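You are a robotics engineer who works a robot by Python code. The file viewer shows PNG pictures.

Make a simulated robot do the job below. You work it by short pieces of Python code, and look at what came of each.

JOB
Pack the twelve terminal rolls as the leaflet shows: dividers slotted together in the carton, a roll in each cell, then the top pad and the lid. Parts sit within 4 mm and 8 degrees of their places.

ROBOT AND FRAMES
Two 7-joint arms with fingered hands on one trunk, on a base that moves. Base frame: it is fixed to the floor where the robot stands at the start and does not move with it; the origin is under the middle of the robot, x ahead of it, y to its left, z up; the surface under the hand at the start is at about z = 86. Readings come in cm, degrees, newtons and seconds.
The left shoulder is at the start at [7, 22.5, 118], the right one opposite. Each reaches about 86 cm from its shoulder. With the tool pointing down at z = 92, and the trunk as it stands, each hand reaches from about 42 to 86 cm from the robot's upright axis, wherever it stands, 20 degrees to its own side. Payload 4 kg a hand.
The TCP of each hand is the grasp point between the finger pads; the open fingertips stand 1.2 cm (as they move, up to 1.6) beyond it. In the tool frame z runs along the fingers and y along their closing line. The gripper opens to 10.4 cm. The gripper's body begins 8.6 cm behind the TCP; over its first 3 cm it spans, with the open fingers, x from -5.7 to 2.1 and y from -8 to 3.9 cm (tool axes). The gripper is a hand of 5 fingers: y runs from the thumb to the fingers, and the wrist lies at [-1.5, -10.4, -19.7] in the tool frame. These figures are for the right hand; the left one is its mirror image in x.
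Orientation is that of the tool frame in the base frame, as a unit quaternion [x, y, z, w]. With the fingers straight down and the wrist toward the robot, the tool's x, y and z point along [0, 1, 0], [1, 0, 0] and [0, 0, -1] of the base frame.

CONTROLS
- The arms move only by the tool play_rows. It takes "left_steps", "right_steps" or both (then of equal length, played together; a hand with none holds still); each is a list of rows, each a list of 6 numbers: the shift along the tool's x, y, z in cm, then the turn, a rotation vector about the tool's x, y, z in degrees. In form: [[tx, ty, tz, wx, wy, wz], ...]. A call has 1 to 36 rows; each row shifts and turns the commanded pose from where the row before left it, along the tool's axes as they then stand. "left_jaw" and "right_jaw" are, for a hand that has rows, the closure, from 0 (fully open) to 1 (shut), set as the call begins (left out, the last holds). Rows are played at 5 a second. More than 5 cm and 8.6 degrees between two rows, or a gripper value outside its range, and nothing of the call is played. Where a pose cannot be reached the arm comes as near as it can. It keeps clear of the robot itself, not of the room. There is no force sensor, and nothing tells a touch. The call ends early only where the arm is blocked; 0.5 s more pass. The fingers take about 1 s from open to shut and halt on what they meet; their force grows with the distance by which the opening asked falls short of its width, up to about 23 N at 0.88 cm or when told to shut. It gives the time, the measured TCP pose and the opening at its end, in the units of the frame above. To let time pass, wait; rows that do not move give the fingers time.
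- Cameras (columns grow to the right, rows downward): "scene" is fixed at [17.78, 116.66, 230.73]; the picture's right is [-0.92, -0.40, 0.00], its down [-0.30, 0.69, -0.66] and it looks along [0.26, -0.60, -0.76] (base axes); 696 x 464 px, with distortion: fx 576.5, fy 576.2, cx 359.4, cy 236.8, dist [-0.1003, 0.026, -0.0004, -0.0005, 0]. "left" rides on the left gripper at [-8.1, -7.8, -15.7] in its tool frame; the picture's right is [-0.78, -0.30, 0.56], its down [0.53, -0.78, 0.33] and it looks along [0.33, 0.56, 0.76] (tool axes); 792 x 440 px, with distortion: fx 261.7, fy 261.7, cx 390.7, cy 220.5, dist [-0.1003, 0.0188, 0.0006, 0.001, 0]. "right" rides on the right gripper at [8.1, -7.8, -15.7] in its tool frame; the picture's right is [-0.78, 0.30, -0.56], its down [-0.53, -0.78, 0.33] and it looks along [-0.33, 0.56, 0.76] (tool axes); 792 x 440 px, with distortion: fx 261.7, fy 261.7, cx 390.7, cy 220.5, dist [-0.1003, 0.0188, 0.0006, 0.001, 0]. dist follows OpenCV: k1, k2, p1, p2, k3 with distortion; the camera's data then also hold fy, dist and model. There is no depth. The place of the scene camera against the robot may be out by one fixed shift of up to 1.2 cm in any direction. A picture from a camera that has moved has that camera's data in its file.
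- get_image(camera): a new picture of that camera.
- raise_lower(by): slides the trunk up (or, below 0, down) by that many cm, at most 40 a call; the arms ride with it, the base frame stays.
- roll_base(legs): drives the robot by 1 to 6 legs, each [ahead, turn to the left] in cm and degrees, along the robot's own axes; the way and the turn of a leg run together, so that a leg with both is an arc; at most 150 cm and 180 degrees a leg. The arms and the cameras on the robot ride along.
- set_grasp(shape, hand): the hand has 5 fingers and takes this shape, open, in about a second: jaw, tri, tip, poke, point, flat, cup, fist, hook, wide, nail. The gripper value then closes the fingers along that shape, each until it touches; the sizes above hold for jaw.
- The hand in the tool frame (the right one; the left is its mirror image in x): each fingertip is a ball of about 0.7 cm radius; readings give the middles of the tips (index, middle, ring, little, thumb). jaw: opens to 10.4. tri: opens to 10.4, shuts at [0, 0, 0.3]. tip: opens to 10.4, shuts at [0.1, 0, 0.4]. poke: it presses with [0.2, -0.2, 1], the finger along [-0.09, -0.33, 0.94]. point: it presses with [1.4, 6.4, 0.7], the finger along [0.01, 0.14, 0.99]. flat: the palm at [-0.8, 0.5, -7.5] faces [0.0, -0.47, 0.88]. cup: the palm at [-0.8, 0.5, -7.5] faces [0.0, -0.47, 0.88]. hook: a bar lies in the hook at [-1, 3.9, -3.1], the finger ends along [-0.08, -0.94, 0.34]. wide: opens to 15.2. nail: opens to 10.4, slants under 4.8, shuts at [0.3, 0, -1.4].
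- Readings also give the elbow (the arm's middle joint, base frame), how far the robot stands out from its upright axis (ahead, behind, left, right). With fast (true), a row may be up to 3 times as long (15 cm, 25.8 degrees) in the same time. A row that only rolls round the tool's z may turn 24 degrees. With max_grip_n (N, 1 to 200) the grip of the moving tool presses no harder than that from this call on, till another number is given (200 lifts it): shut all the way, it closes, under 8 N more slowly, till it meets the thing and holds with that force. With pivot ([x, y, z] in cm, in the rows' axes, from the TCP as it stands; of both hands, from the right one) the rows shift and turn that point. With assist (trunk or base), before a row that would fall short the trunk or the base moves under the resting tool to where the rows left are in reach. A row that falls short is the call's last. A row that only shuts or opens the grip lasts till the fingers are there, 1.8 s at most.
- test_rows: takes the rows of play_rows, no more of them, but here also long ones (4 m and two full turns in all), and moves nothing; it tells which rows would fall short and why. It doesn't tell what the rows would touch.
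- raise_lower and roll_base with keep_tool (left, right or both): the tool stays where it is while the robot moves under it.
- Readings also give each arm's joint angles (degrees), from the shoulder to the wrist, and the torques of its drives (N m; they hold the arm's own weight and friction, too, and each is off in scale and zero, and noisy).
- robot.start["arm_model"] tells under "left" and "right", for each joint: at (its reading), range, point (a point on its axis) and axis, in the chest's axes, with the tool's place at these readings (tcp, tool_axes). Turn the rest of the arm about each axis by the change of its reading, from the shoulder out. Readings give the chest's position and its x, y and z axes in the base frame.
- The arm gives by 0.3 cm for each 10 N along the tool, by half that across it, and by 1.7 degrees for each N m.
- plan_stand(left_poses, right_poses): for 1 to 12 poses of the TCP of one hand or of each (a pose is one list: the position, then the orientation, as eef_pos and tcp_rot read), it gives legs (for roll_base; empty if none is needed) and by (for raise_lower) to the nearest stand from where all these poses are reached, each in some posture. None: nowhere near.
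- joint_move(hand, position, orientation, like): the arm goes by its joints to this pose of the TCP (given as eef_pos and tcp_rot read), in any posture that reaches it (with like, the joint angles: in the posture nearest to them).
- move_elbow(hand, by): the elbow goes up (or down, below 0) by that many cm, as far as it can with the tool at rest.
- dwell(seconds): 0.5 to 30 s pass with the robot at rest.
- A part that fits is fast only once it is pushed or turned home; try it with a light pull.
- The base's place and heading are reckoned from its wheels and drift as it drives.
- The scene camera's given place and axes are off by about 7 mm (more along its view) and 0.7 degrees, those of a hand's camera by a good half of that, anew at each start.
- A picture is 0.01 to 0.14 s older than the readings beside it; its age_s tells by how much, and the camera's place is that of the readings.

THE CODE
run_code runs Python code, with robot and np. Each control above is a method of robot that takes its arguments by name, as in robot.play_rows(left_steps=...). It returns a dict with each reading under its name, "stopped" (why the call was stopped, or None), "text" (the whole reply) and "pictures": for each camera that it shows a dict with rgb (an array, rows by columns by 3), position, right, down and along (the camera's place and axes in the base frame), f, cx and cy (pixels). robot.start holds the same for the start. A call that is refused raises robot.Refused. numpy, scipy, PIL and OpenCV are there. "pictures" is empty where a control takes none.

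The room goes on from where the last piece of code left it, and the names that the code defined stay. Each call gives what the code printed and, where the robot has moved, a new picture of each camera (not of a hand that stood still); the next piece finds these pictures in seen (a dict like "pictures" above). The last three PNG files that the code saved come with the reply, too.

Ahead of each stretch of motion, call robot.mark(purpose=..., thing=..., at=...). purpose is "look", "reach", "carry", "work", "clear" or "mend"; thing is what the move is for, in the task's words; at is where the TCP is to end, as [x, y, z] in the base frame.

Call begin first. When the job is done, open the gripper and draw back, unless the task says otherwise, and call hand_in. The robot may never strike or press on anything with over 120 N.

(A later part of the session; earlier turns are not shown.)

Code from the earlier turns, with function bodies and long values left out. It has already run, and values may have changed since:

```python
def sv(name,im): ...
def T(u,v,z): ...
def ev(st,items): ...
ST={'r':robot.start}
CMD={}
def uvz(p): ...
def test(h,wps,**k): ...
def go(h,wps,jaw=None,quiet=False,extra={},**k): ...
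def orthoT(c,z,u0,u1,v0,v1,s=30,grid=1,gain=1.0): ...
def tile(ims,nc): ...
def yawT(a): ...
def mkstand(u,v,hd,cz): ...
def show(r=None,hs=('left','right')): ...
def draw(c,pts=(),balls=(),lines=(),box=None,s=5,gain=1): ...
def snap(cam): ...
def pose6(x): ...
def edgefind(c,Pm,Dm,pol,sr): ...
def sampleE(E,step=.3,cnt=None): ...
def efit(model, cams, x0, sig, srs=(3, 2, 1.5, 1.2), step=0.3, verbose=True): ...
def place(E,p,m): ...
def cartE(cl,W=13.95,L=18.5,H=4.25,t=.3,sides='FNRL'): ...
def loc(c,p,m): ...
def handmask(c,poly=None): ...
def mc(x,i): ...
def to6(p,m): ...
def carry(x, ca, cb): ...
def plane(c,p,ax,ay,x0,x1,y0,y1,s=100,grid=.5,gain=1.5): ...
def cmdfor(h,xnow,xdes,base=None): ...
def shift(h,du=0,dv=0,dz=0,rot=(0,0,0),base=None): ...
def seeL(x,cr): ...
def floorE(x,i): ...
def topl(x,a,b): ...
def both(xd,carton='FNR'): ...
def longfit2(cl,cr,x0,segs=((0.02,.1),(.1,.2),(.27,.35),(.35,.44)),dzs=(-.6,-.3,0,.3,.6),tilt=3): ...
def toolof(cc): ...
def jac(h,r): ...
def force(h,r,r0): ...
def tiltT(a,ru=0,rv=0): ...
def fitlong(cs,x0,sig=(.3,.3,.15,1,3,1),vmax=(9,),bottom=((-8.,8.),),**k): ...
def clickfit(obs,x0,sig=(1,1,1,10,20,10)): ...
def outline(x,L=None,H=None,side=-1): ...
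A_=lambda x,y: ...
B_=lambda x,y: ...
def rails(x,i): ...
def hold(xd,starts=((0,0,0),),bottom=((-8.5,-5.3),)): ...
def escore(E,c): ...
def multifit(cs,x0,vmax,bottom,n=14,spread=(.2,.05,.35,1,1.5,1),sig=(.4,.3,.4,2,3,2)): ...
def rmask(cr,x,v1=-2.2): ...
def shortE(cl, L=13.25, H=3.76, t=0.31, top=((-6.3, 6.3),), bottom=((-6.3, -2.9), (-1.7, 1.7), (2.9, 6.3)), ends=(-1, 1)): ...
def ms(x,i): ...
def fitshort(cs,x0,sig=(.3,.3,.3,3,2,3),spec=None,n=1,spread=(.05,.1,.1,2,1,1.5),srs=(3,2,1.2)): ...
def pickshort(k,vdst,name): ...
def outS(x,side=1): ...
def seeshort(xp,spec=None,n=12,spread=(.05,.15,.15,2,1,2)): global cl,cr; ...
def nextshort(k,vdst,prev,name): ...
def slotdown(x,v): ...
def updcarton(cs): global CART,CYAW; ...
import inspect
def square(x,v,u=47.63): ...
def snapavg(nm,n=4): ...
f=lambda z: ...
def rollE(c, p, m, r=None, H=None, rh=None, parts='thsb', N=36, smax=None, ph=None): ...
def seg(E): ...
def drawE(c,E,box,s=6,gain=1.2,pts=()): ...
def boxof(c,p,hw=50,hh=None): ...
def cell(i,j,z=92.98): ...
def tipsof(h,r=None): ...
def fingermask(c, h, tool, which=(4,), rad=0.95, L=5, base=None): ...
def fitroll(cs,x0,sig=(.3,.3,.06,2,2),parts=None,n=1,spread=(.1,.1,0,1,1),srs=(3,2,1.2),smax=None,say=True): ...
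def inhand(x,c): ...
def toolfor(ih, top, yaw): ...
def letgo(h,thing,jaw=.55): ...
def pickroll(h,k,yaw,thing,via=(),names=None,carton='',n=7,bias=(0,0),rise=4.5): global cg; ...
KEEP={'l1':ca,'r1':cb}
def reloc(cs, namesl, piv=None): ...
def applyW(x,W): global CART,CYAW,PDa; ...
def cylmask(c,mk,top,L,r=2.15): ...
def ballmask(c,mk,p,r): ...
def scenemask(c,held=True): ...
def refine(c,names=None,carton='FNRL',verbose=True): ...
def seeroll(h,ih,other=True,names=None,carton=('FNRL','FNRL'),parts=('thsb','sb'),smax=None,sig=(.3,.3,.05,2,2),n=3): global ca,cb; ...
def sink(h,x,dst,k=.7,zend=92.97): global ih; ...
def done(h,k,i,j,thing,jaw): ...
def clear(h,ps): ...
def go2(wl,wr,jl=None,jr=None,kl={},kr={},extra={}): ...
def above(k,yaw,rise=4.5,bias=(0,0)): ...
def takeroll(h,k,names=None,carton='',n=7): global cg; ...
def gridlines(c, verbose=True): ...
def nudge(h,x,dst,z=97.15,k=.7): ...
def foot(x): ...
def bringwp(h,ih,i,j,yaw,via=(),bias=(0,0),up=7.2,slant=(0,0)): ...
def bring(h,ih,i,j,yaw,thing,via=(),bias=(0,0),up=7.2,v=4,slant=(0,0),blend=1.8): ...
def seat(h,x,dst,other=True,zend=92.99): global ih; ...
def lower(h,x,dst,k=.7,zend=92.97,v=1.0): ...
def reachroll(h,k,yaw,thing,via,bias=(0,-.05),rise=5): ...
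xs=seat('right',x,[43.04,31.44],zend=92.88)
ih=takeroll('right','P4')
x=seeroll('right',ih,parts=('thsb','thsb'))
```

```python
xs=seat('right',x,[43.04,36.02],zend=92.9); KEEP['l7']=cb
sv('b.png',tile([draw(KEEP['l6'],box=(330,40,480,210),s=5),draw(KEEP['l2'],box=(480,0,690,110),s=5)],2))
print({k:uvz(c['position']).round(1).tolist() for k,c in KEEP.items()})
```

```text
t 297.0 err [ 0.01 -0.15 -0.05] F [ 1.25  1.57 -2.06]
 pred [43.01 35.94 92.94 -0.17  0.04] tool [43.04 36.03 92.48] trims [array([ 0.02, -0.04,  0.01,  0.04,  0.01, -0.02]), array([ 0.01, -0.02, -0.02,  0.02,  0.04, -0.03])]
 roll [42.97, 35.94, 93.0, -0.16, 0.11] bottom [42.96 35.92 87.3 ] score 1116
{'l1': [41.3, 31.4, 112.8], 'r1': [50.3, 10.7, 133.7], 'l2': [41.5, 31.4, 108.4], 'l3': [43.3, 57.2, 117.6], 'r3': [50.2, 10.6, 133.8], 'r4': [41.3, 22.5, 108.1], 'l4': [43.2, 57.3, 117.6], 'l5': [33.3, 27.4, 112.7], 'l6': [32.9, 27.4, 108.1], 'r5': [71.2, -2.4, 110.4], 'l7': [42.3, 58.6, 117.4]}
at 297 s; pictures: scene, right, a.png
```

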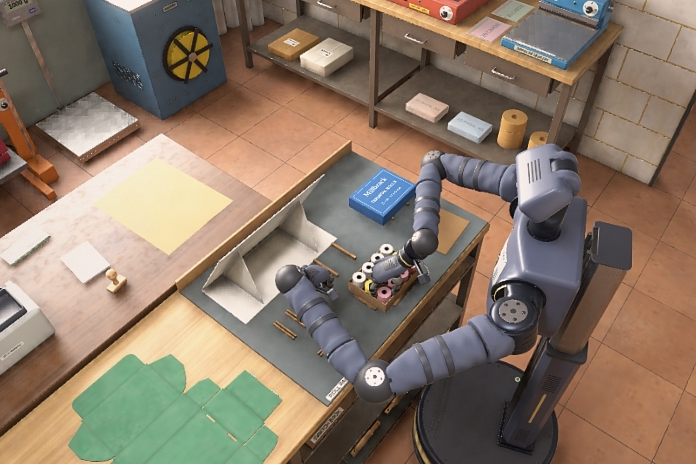

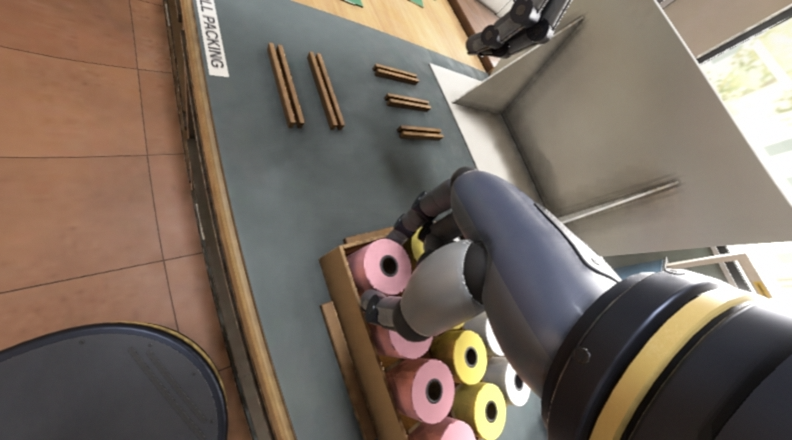

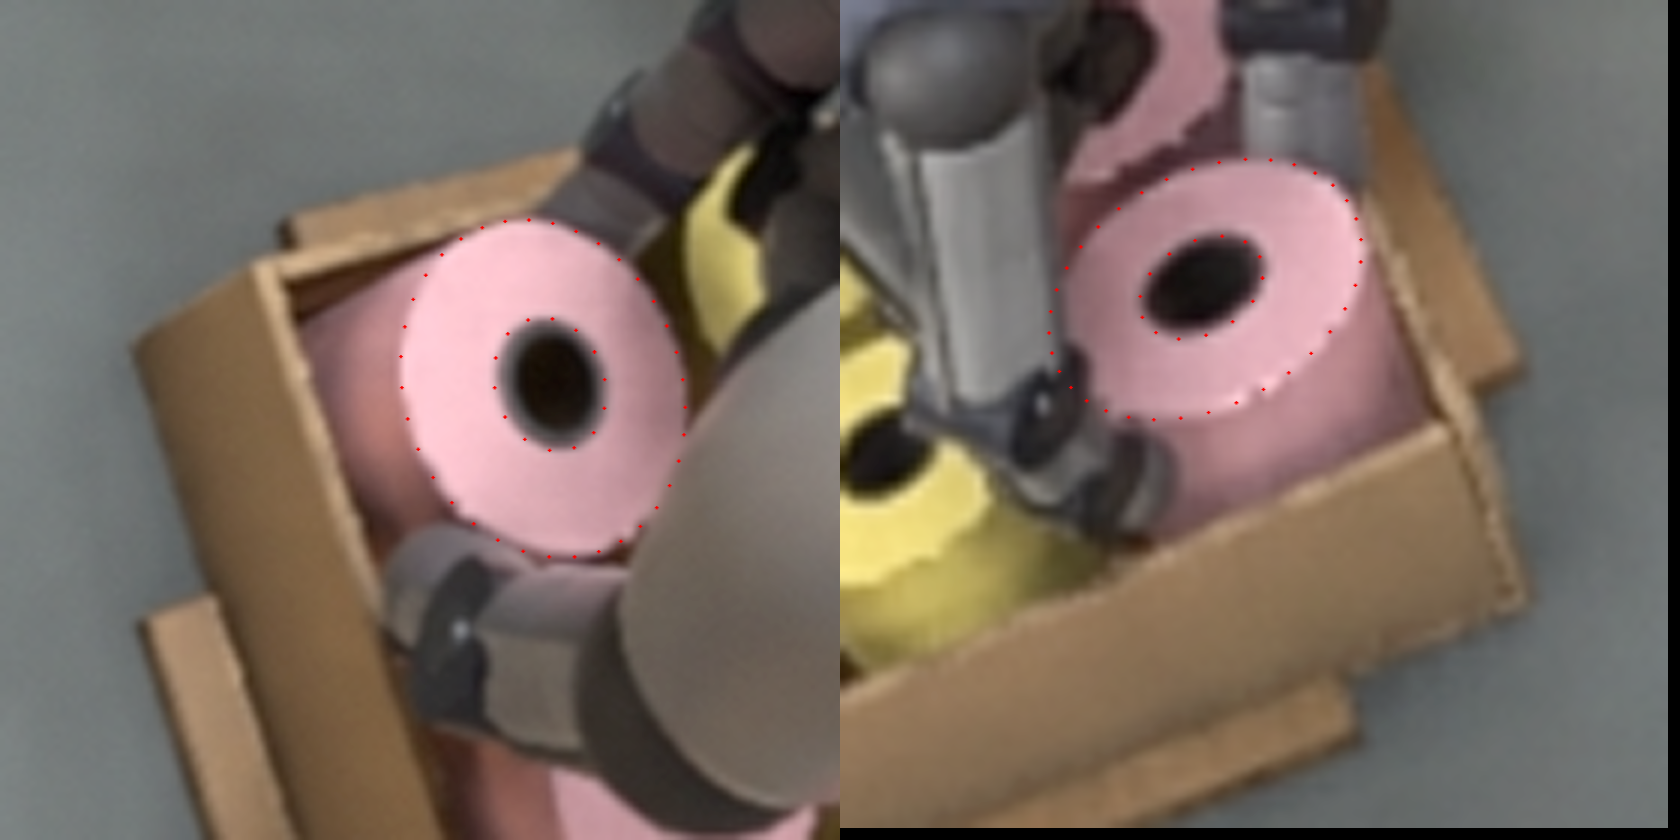

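```python
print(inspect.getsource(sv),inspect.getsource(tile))
sv('p1.png',draw(KEEP['l6'],box=(330,40,480,210),s=7)); sv('p2.png',draw(KEEP['l1'],box=(490,0,690,120),s=7)); sv('p3.png',draw(KEEP['r3'],box=(110,230,420,440),s=4))
```

```text
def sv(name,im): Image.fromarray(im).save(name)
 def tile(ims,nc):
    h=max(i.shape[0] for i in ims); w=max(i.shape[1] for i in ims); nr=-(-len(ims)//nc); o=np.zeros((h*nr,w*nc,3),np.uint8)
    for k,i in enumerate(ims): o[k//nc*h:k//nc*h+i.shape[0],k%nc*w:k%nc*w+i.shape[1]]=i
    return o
at 297 s; pictures: p1.png, p2.png, p3.png
```

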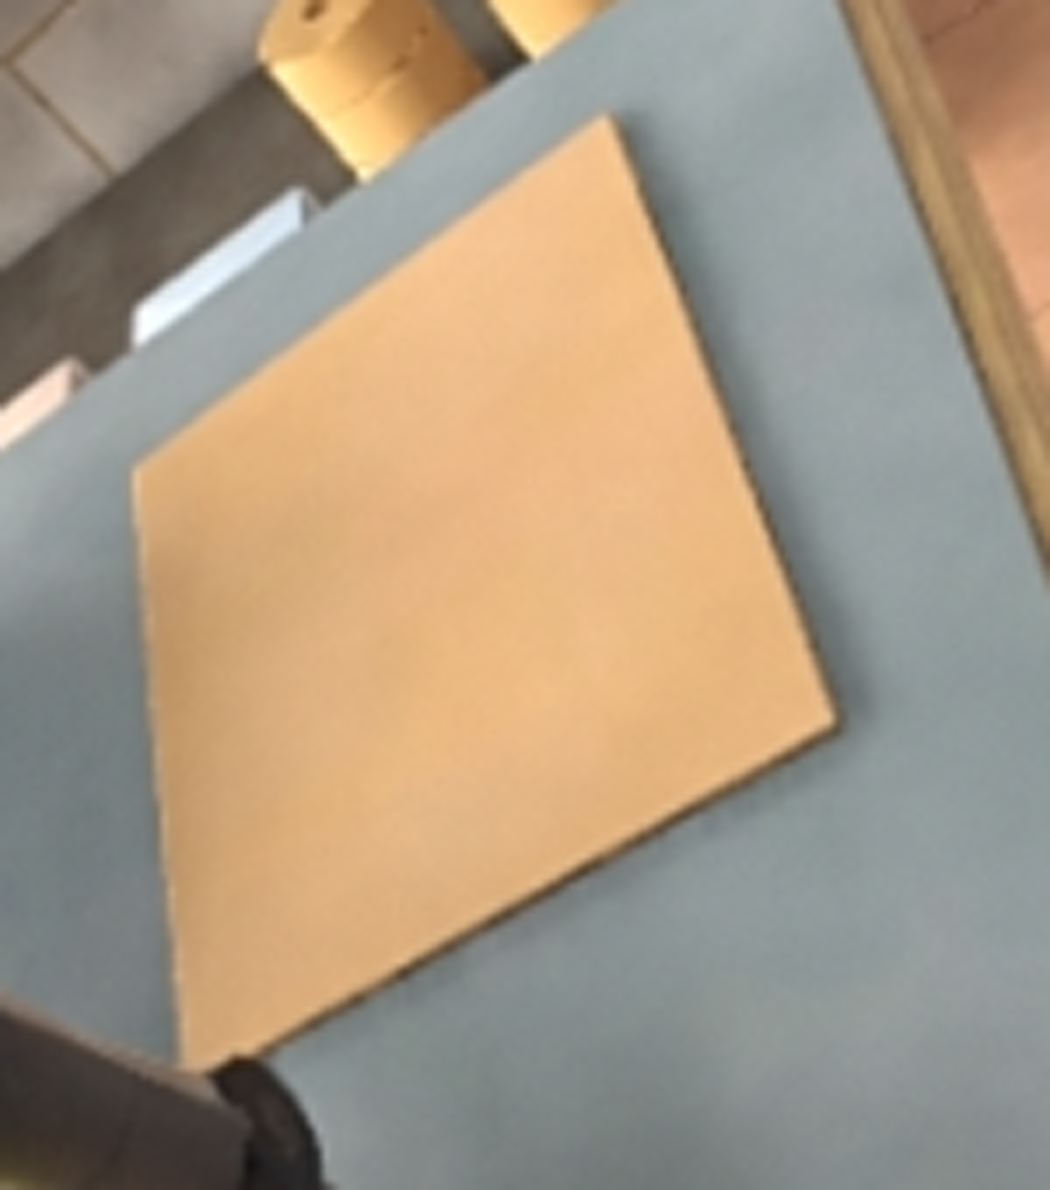

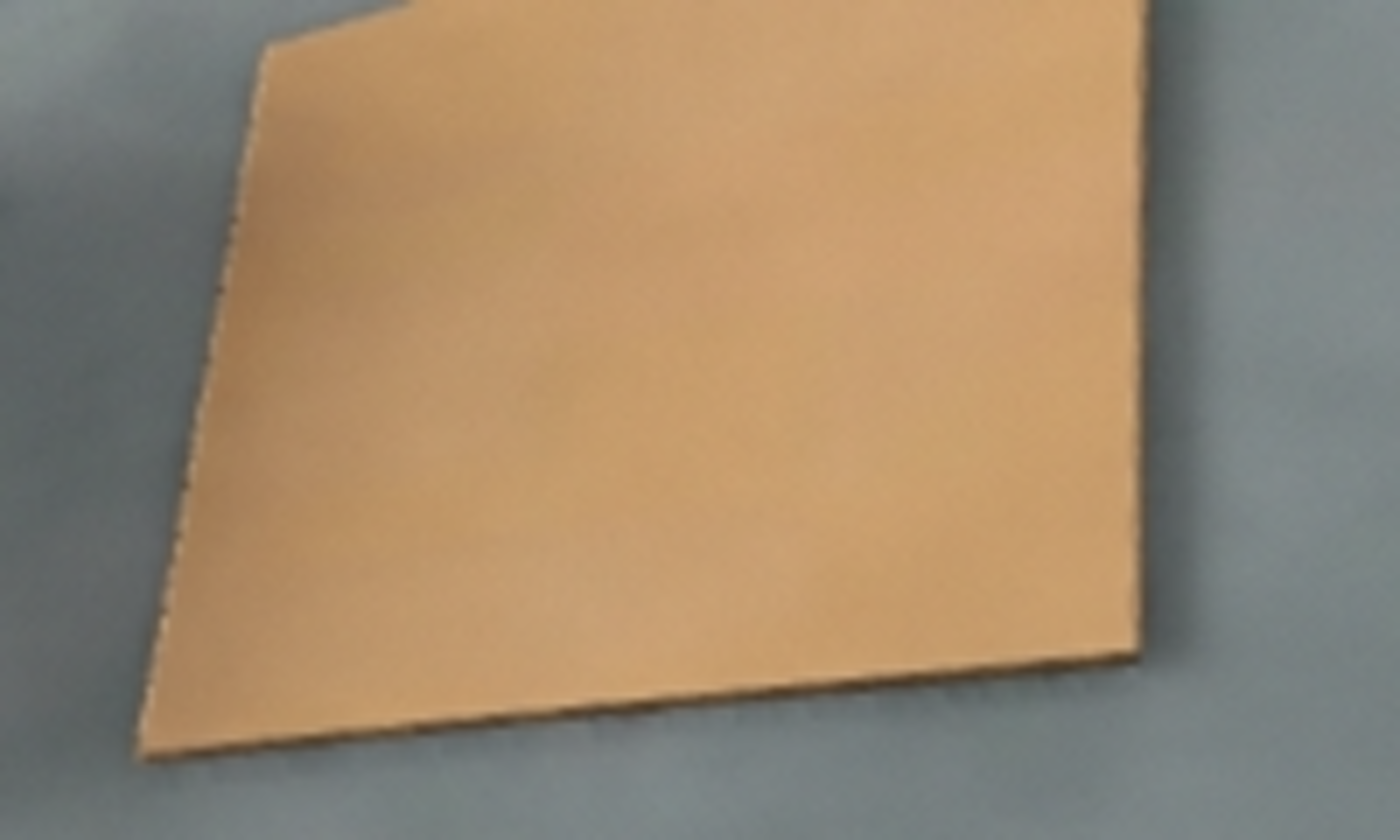

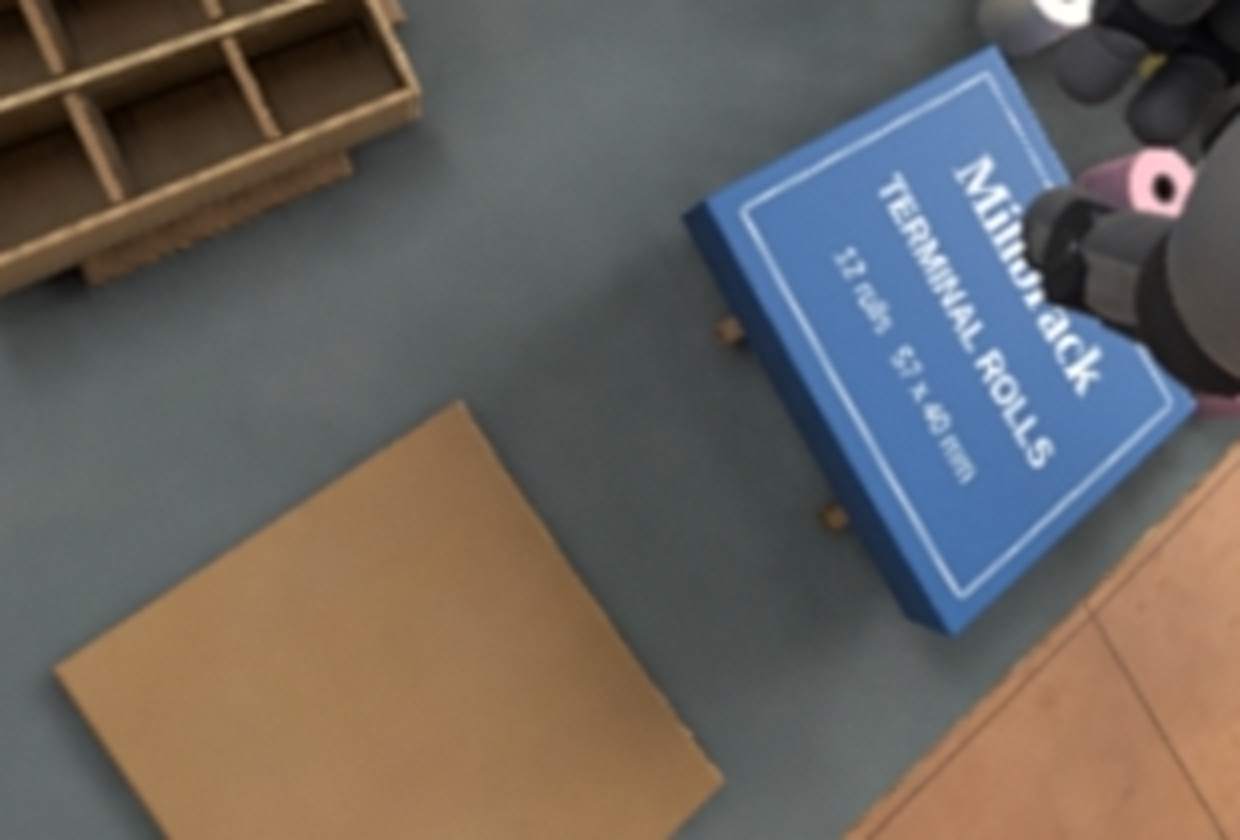

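```python
def boxE(c,p,m,W,L,H,inset=.4,bottom=True,vert=True,top=True):
    # box with top centre p; x across (W), y along (L)
    l=m.T@(c['position']-p); E=[]; hx,hy=W/2,L/2
    vis={(0,s):s*l[0]>hx+.3 for s in (-1,1)}|{(1,s):s*l[1]>hy+.3 for s in (-1,1)}
    for (ax,s),v in vis.items():
        n=np.zeros(3); n[ax]=s; d=np.zeros(3); d[1-ax]=1; a=(hx,hy)[ax]; b=(hy,hx)[ax]-inset
        if top: E.append((n*a-d*b,n*a+d*b))
        if v and bottom: E.append((n*a-d*b-[0,0,H],n*a+d*b-[0,0,H]))
    if vert:
        for sx in (-1,1):
            for sy in (-1,1):
                if vis[(0,sx)] or vis[(1,sy)]: E.append(((sx*hx,sy*hy,-.3),(sx*hx,sy*hy,-H+.3)))
    return place(E,p,m)
def vis_only(c):
    c=dict(c); handmask(c); return c
cs=[vis_only(KEEP[k]) for k in ('l3','r3','l5','l6','l4')]
def mdp(x,i):
    p,m=pose6([x[0],x[1],x[2],0,0,x[3]]); return [e+( (p-(e[0]+e[1])/2)/np.linalg.norm(p-(e[0]+e[1])/2),) for e in boxE(cs[i],p,m,x[4],x[5],.3,bottom=False,vert=False)]
xp=efit(mdp,cs,[45.3,.6,87.3,4.5,12.8,17.3],[.5,.5,.3,2,.4,.4],srs=(6,4,2,1.5,1.2),step=.4)
sv('p1.png',tile([draw(c_,lines=seg(mdp(xp,i)),box=boxof(c_,T(*xp[:3]),100,90),s=3) for i,c_ in enumerate(cs)],3))
cs=[vis_only(KEEP[k]) for k in ('l3','r3','l4','r5','l7')]
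def mdl(x,i):
    p,m=pose6([x[0],x[1],x[2],0,0,x[3]]); return boxE(cs[i],p,m,x[4],x[5],x[6])
xl=efit(mdl,cs,[68.15,2.2,92.9,0,14.6,19,4.2],[.5,.5,.3,2,.4,.4,.5],srs=(5,3,2,1.5,1.2),step=.4)
sv('p2.png',tile([draw(c_,lines=seg(mdl(xl,i)),box=boxof(c_,T(*xl[:3])-[0,0,2],90,80),s=4) for i,c_ in enumerate(cs)],3))
```

```text
x [45.57, 0.47, 87.32, 4.39, 12.89, 17.51] 
 sd [0.0, 0.01, 0.01, 0.04, 0.01, 0.01] n 538 med px 0.09 inl 1.00
 x [68.44, 2.23, 92.7, -0.11, 14.56, 19.04, 4.38] 
 sd [0.0, 0.0, 0.01, 0.02, 0.01, 0.01, 0.01] n 982 med px 0.16 inl 0.96
at 297 s; pictures: p1.png
```

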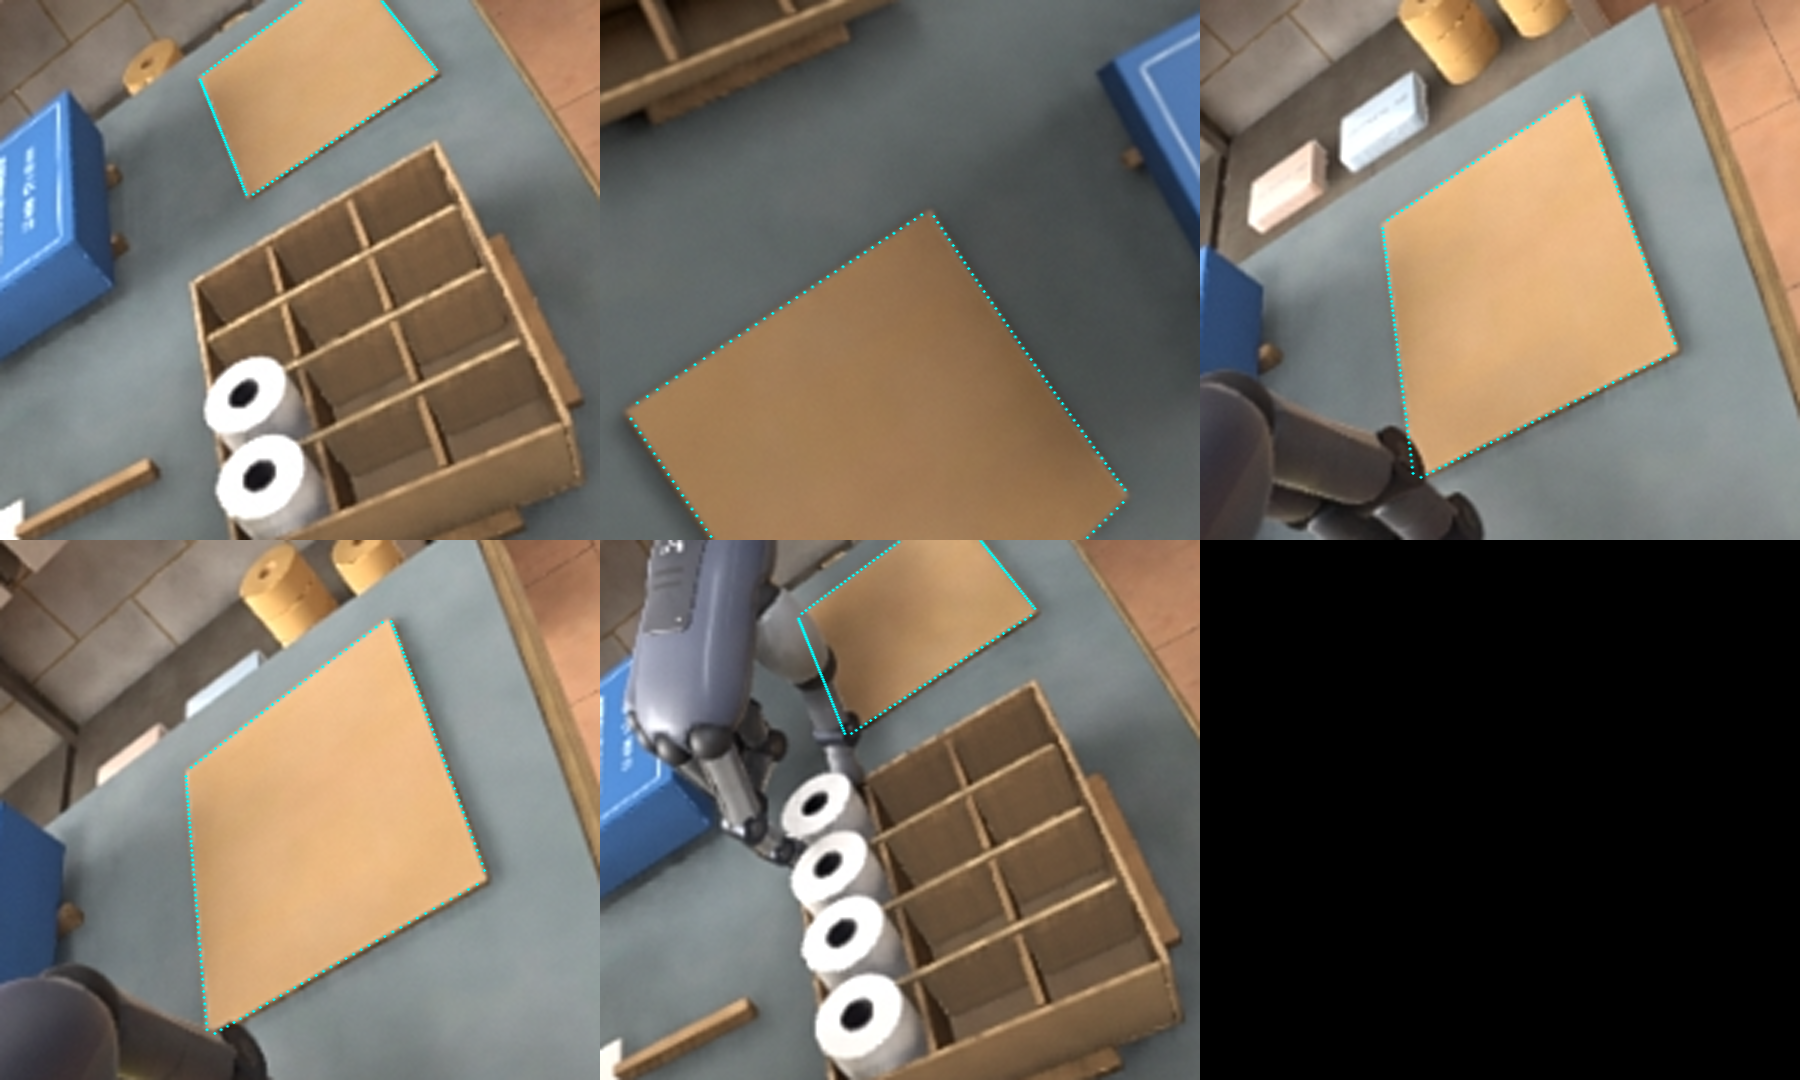

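```python
sv('p2.png',tile([draw(c_,lines=seg(mdl(xl,i)),box=boxof(c_,T(*xl[:3])-[0,0,2],75,70),s=4) for i,c_ in enumerate(cs)],3))
PAD=xp.copy(); LID=xl.copy()
items=[('pad','right',T(45.57,.47,87),yawT(4.4)),('pad up','right',T(45.57,.47,97),yawT(4.4)),('mid','right',T(46.5,15,97),yawT(2)),('cart','right',T(47.57,29.2,92.5),yawT(0)),('cart up','right',T(47.57,29.2,101),yawT(0)),('lid','right',T(68.4,2.2,90.5),yawT(0)),('lid up','right',T(68.4,2.2,100),yawT(0))]
for hd,cz in ((20,133),(20,140),(8,130),(0,128)):
    print(hd,cz); ev(mkstand(4.9,18.9,hd,cz),items+[('park','left',CMD['left'][0],CMD['left'][1])])
```

```text
20 133
  pad            r e=0.01 [  5.  74. -63. 130.  -7. -63.  99.] elbow uvz [ 31. -29. 122.]
  pad up         r e=0.64 [ 20.  86. -67. 144.   7. -67.  97.] elbow uvz [ 32. -30. 129.]
  mid            r e=0.00 [  24.   46.  -61.  138.    6. -101.   84.] elbow uvz [ 37. -17. 111.]
  cart           r e=0.00 [  34.   21.  -71.  113.    2. -104.   88.] elbow uvz [ 40.  -3. 107.]
  cart up        r e=0.00 [  48.   21.  -73.  121.   16. -115.   94.] elbow uvz [ 45.  -1. 112.]
  lid            r e=0.00 [ 27.  58. -48.  98.  26. -59.  64.] elbow uvz [ 38. -22. 117.]
  lid up         r e=0.00 [ 36.  64. -48. 108.  36. -69.  62.] elbow uvz [ 39. -24. 121.]
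  park           l e=0.00 [ 53.  32. -45.  76.  88. -87. -66.] elbow uvz [ 20.  66. 117.]
20 140
  pad            r e=0.01 [ -7.  63. -53. 117. -14. -56.  95.] elbow uvz [ 28. -27. 123.]
  pad up         r e=0.01 [ 10.  78. -66. 135.  -4. -65. 100.] elbow uvz [ 32. -29. 131.]
  mid            r e=0.00 [ 16.  45. -62. 128.  -2. -90.  85.] elbow uvz [ 34. -18. 117.]
  cart           r e=0.00 [ 28.  20. -72. 103.  -4. -93.  89.] elbow uvz [ 37.  -3. 112.]
  cart up        r e=0.00 [  36.   21.  -71.  114.    3. -106.   88.] elbow uvz [ 40.  -3. 115.]
  lid            r e=0.00 [ 22.  51. -47.  88.  19. -52.  63.] elbow uvz [ 37. -20. 120.]
  lid up         r e=0.00 [ 30.  60. -48. 101.  28. -62.  63.] elbow uvz [ 38. -23. 125.]
  park           l e=0.00 [ 48.  30. -46.  70.  86. -81. -73.] elbow uvz [ 20.  64. 121.]
8 130
  pad            r e=0.00 [ 11.  61. -56. 130.   5. -67.  75.] elbow uvz [ 23. -30. 113.]
  pad up         r e=0.00 [ 24.  69. -55. 143.  20. -78.  75.] elbow uvz [ 26. -31. 118.]
  mid            r e=0.00 [  37.   34.  -66.  133.   12. -104.   77.] elbow uvz [ 35. -17. 108.]
  cart           r e=0.00 [  42.    9.  -76.  107.    6. -104.   84.] elbow uvz [ 38.  -3. 106.]
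  cart up        r e=0.00 [  52.    8.  -74.  113.   17. -114.   86.] elbow uvz [ 41.  -1. 110.]
  lid            r e=0.00 [ 41.  42. -54.  92.  27. -65.  53.] elbow uvz [ 35. -21. 112.]
  lid up         r e=0.00 [ 50.  46. -53. 100.  36. -76.  52.] elbow uvz [ 37. -22. 115.]
  park           l e=0.00 [ 43.  51. -35.  90.  94. -85. -60.] elbow uvz [ 21.  69. 115.]
0 128
  pad            r e=0.00 [ 20.  53. -58. 128.  11. -72.  64.] elbow uvz [ 20. -29. 108.]
  pad up         r e=0.00 [ 33.  56. -55. 139.  26. -85.  65.] elbow uvz [ 23. -30. 112.]
  mid            r e=0.00 [  44.   26.  -70.  128.   16. -105.   74.] elbow uvz [ 34. -16. 107.]
  cart           r e=0.00 [  46.    2.  -79.  103.   10. -102.   81.] elbow uvz [ 36.  -3. 105.]
  cart up        r e=0.00 [  57.   -0.  -76.  108.   21. -112.   84.] elbow uvz [ 40.  -2. 111.]
  lid            r e=0.00 [ 49.  32. -59.  86.  29. -67.  49.] elbow uvz [ 34. -20. 110.]
  lid up         r e=0.00 [ 57.  34. -57.  93.  36. -78.  48.] elbow uvz [ 36. -21. 114.]
  park           l e=0.00 [ 31.  64. -24.  97. 101. -82. -58.] elbow uvz [ 21.  71. 116.]
at 297 s; pictures: p2.png
```

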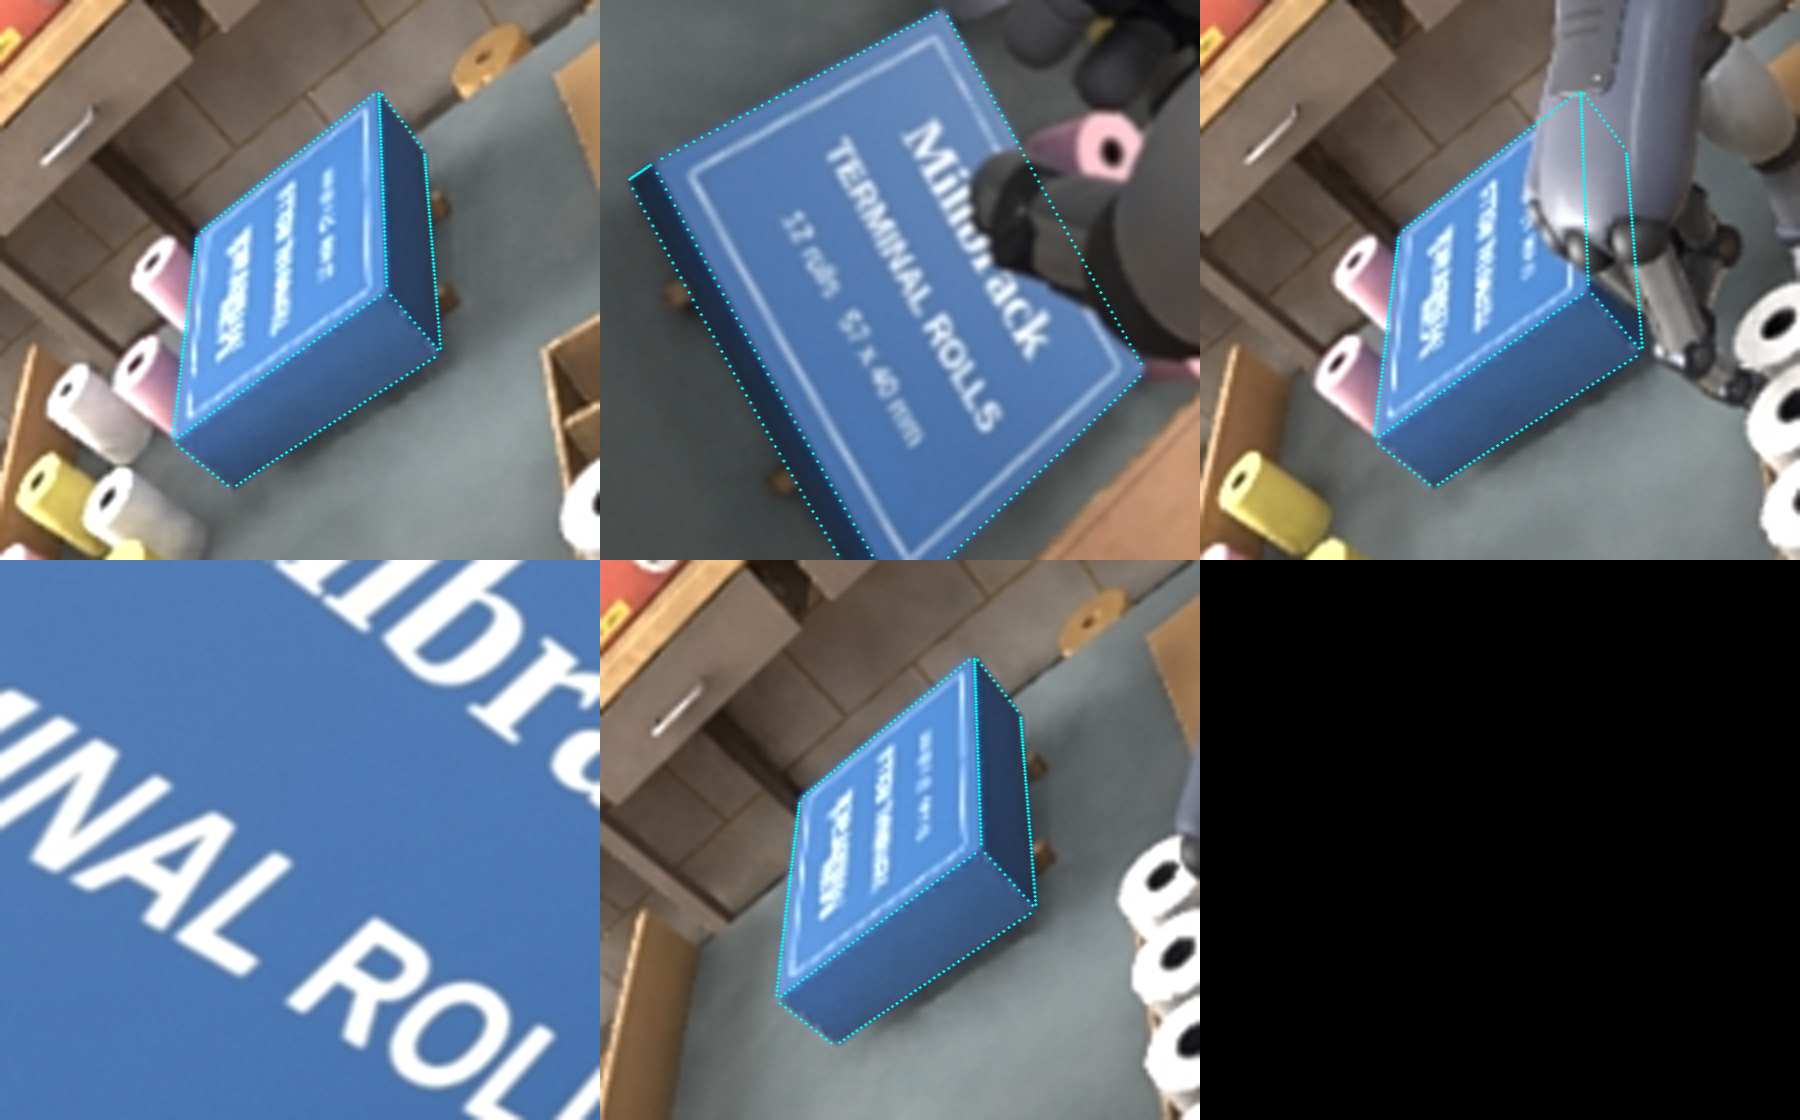

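```python
done('right','P4',-1,1.5,'pink roll',.58)
robot.mark(purpose='clear',thing='pink roll',at=shift('right',0,0,17)[0].tolist())
r=robot.raise_lower(by=17,keep_tool='left'); ST['r']=r
CMD['right']=shift('right',0,0,17); show()
robot.mark(purpose='reach',thing='top pad',at=T(45.57,.47,87).tolist())
r=robot.set_grasp(shape='wide',hand='right'); ST['r']=r; show(hs=('right',))
cl=refine(snap('left')); cr=refine(snap('right')); KEEP['l8']=cl; KEEP['r8']=cr
sv('a.png',orthoT(cr,92.98,39,56,18,40,45,1,1.1)); sv('b.png',draw(cl,box=(300,0,600,200),s=5))
```

```text
t 301.2 stopped None base [9.37, 16.74, 5.5] chest [9.15, 17.28, 138.05]
  left uvz [ 52.03  53.28 101.76] err [ 0.03  0.28 -0.24] [-0.03  0.11  0.04] w 4.65 q [ 64.  38. -76.  71. 108. -67. -74.] elb [ 20.  68. 127.]
   tips [[-0.9, 3.11, 0.45], [0.95, 3.14, 0.39], [2.45, -0.75, -5.45], [3.58, -0.82, -6.27], [0.03, -3.12, 0.31]]
  right uvz [ 43.1   35.89 109.5 ] err [ 0.13 -0.21  0.05] [-0.41 -0.14  0.19] w 4.37 q [ 74.  23. -93. 124.  36. -82.  78.] elb [ 51.  -0. 129.]
   tips [[0.01, 2.86, 0.4], [-0.77, -0.35, -4.68], [-2.53, -0.74, -5.51], [-3.74, -0.84, -6.17], [0.03, -2.87, 0.29]]
t 302.1 stopped None base [9.37, 16.74, 5.5] chest [9.16, 17.28, 138.05]
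  right uvz [ 43.12  35.92 109.54] err [ 0.14 -0.19  0.09] [-0.3  -0.17  0.19] w 14.76 q [ 74.  23. -93. 124.  36. -82.  78.] elb [ 51.  -0. 129.]
   tips [[0.58, 8.23, -1.38], [-1.19, 7.69, -1.02], [-2.85, 7.71, -1.27], [-4.73, 6.93, -2.76], [-0.08, -8.19, -1.3]]
left trim [ 0.07  0.02  0.01 -0.09  0.1  -0.01] holes [] edge (np.int64(103), np.float64(0.17))
right trim [-0.03  0.02  0.02  0.01 -0.04 -0.05] holes [] edge (np.int64(134), np.float64(0.13))
at 302 s; pictures: scene, right, a.png, b.png
```

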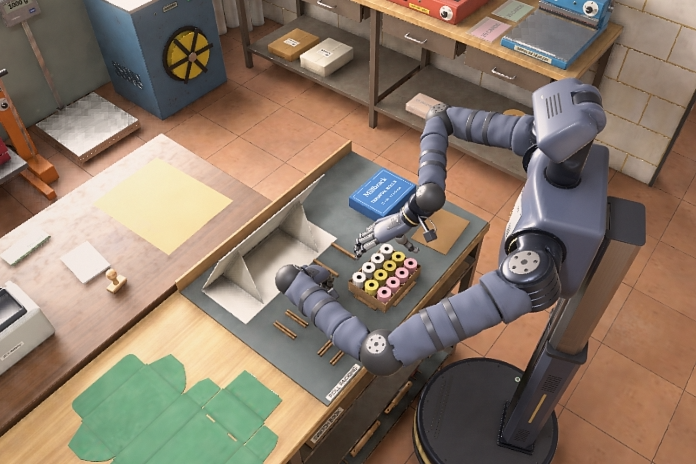

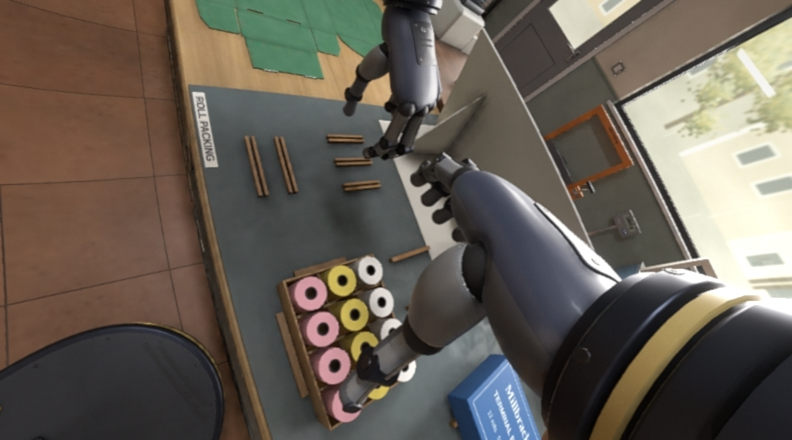

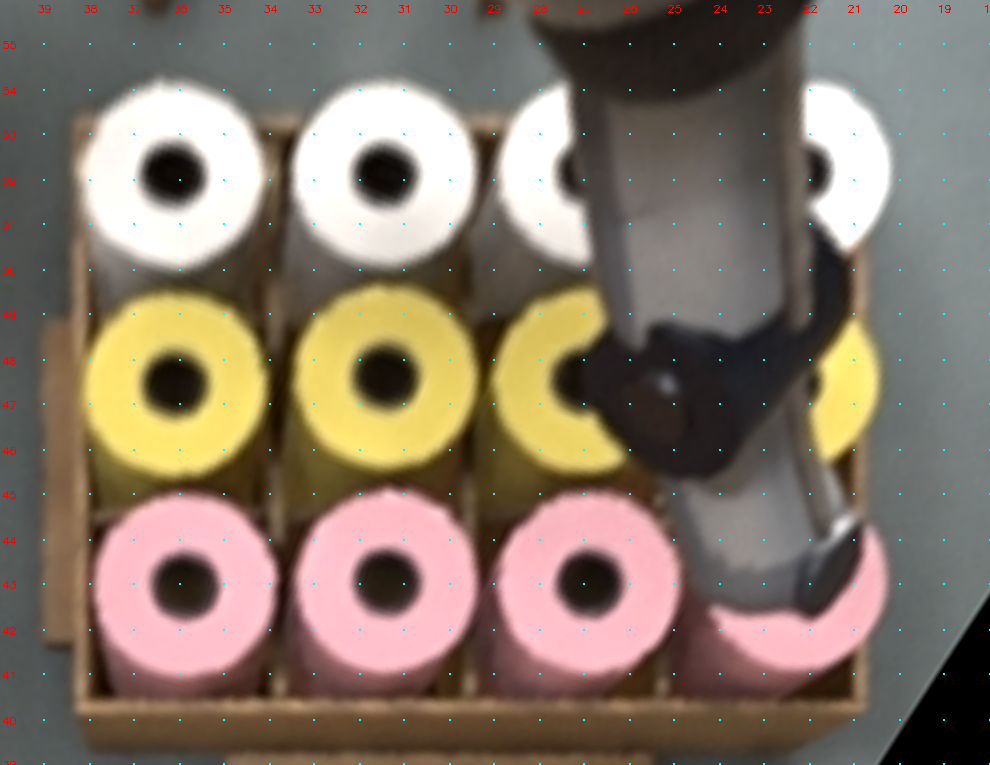

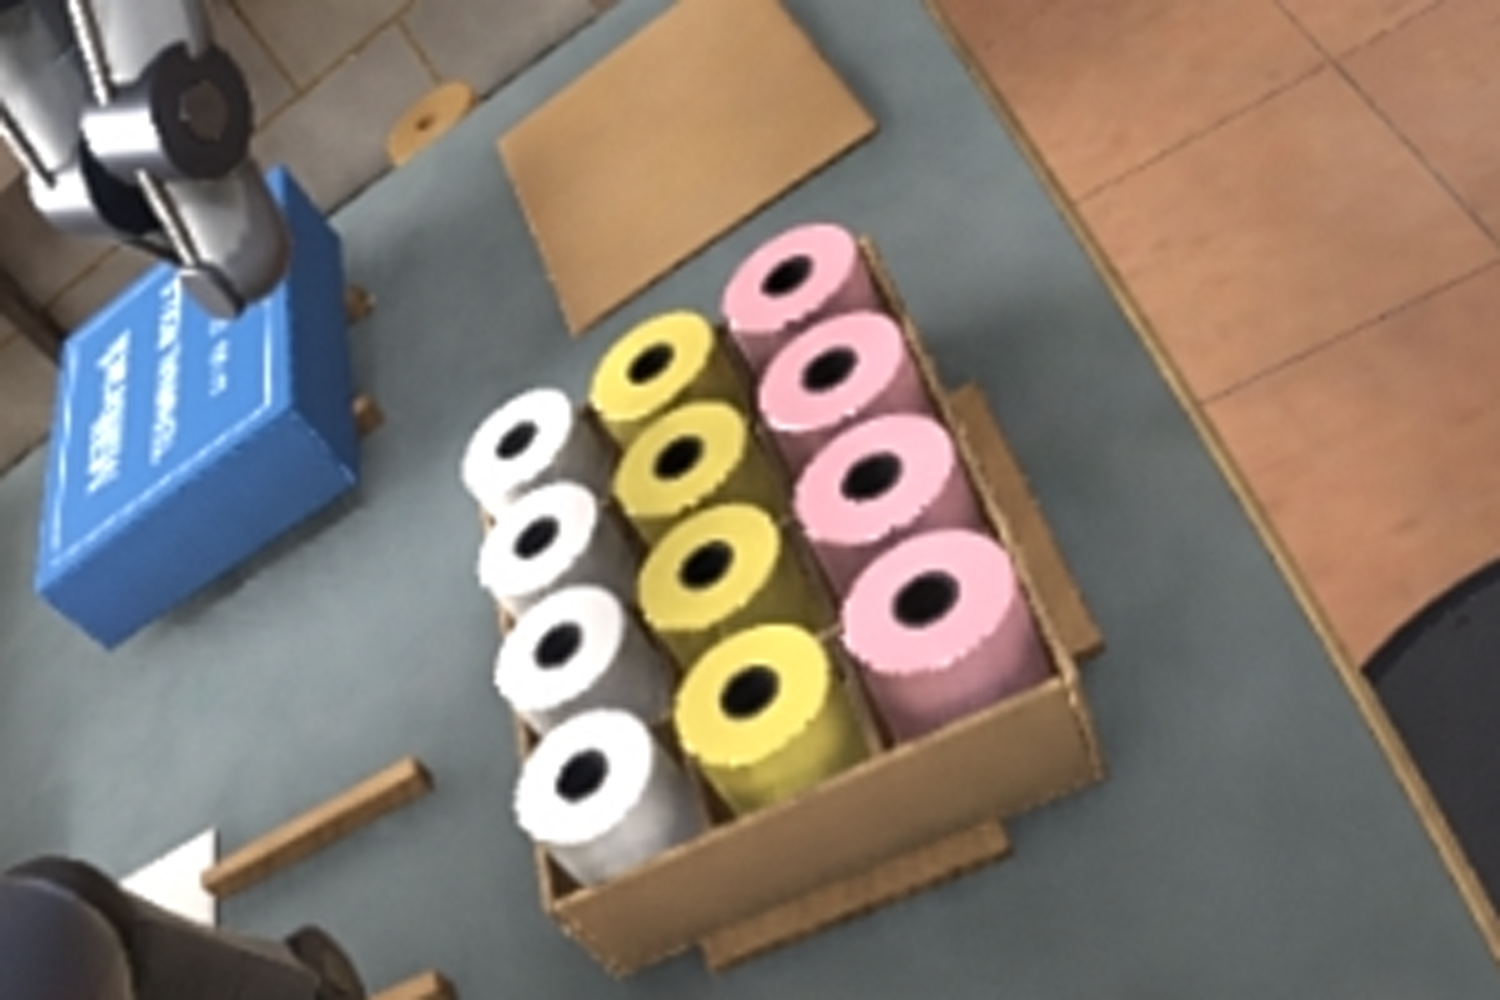

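```python
print({k:v for k,v in snap('right')['reading'].items() if 'right_finger' in k or 'right_gripper' in k})
WIDE0=tipsof('right').copy()
wp=[(T(45,13,101),yawT(16)),(T(45.57,.47,93),yawT(4.4)),(T(45.57,.47,88.6),yawT(4.4),2)]
r=test('right',wp+[(T(45.57,.47,87),yawT(4.4))],blend=3)
go('right',wp,blend=3,jaw=.09)
cl=refine(snap('left')); cr=refine(snap('right'),carton='NR'); tl=toolof(cr); print(uvz(tl[0]))
tp=tipsof('right'); print([uvz(tl[0]+tl[1]@t) for t in tp])
sv('a.png',draw(cr,balls=[(tl[0]+tl[1]@t,.7) for t in tp],box=(280,130,560,430),s=4,gain=1.2)); sv('b.png',draw(cl,balls=[(tl[0]+tl[1]@t,.7) for t in tp],box=(380,0,500,80),s=11))
```

```text
{'right_gripper_width': 14.76, 'right_fingertips': [[0.58, 8.23, -1.38], [-1.19, 7.69, -1.02], [-2.85, 7.71, -1.27], [-4.73, 6.93, -2.76], [-0.08, -8.19, -1.3]]}
14 rows: every row is in reach
right fingertips at the last pose, as now bent (base frame): [[52.5, -11.9, 88.5], [51.7, -13.6, 88.1], [51.4, -15.2, 88.4], [50.3, -16.9, 90.0], [36.2, -9.8, 88.4]]
t 305.5 stopped None base [9.37, 16.74, 5.5] chest [9.28, 17.07, 138.33]
  right uvz [45.83  0.12 88.72] err [ 0.26 -0.35  0.12] [-0.23 -0.12  0.14] w 13.79 q [  43.   71. -109.  123.  -11.  -63.  116.] elb [ 37. -26. 129.]
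   tips [[0.63, 7.57, -0.77], [-1.08, 7.49, -0.7], [-2.76, 7.7, -1.07], [-4.41, 7.25, -3.17], [0.04, -7.73, -0.8]]
left trim [ 0.06  0.02  0.   -0.07  0.1  -0.  ] holes [] edge (np.int64(106), np.float64(0.13))
right trim [ 0.01  0.01  0.   -0.01  0.    0.01] holes [] edge (np.int64(33), np.float64(0.28))
[45.82  0.15 88.81]
[array([53.31,  1.37, 89.59]), array([53.37, -0.34, 89.53]), array([53.7, -2. , 89.9]), array([53.38, -3.67, 92.01]), array([38.1 , -0.41, 89.59])]
at 306 s; pictures: scene, right, a.png, b.png
```

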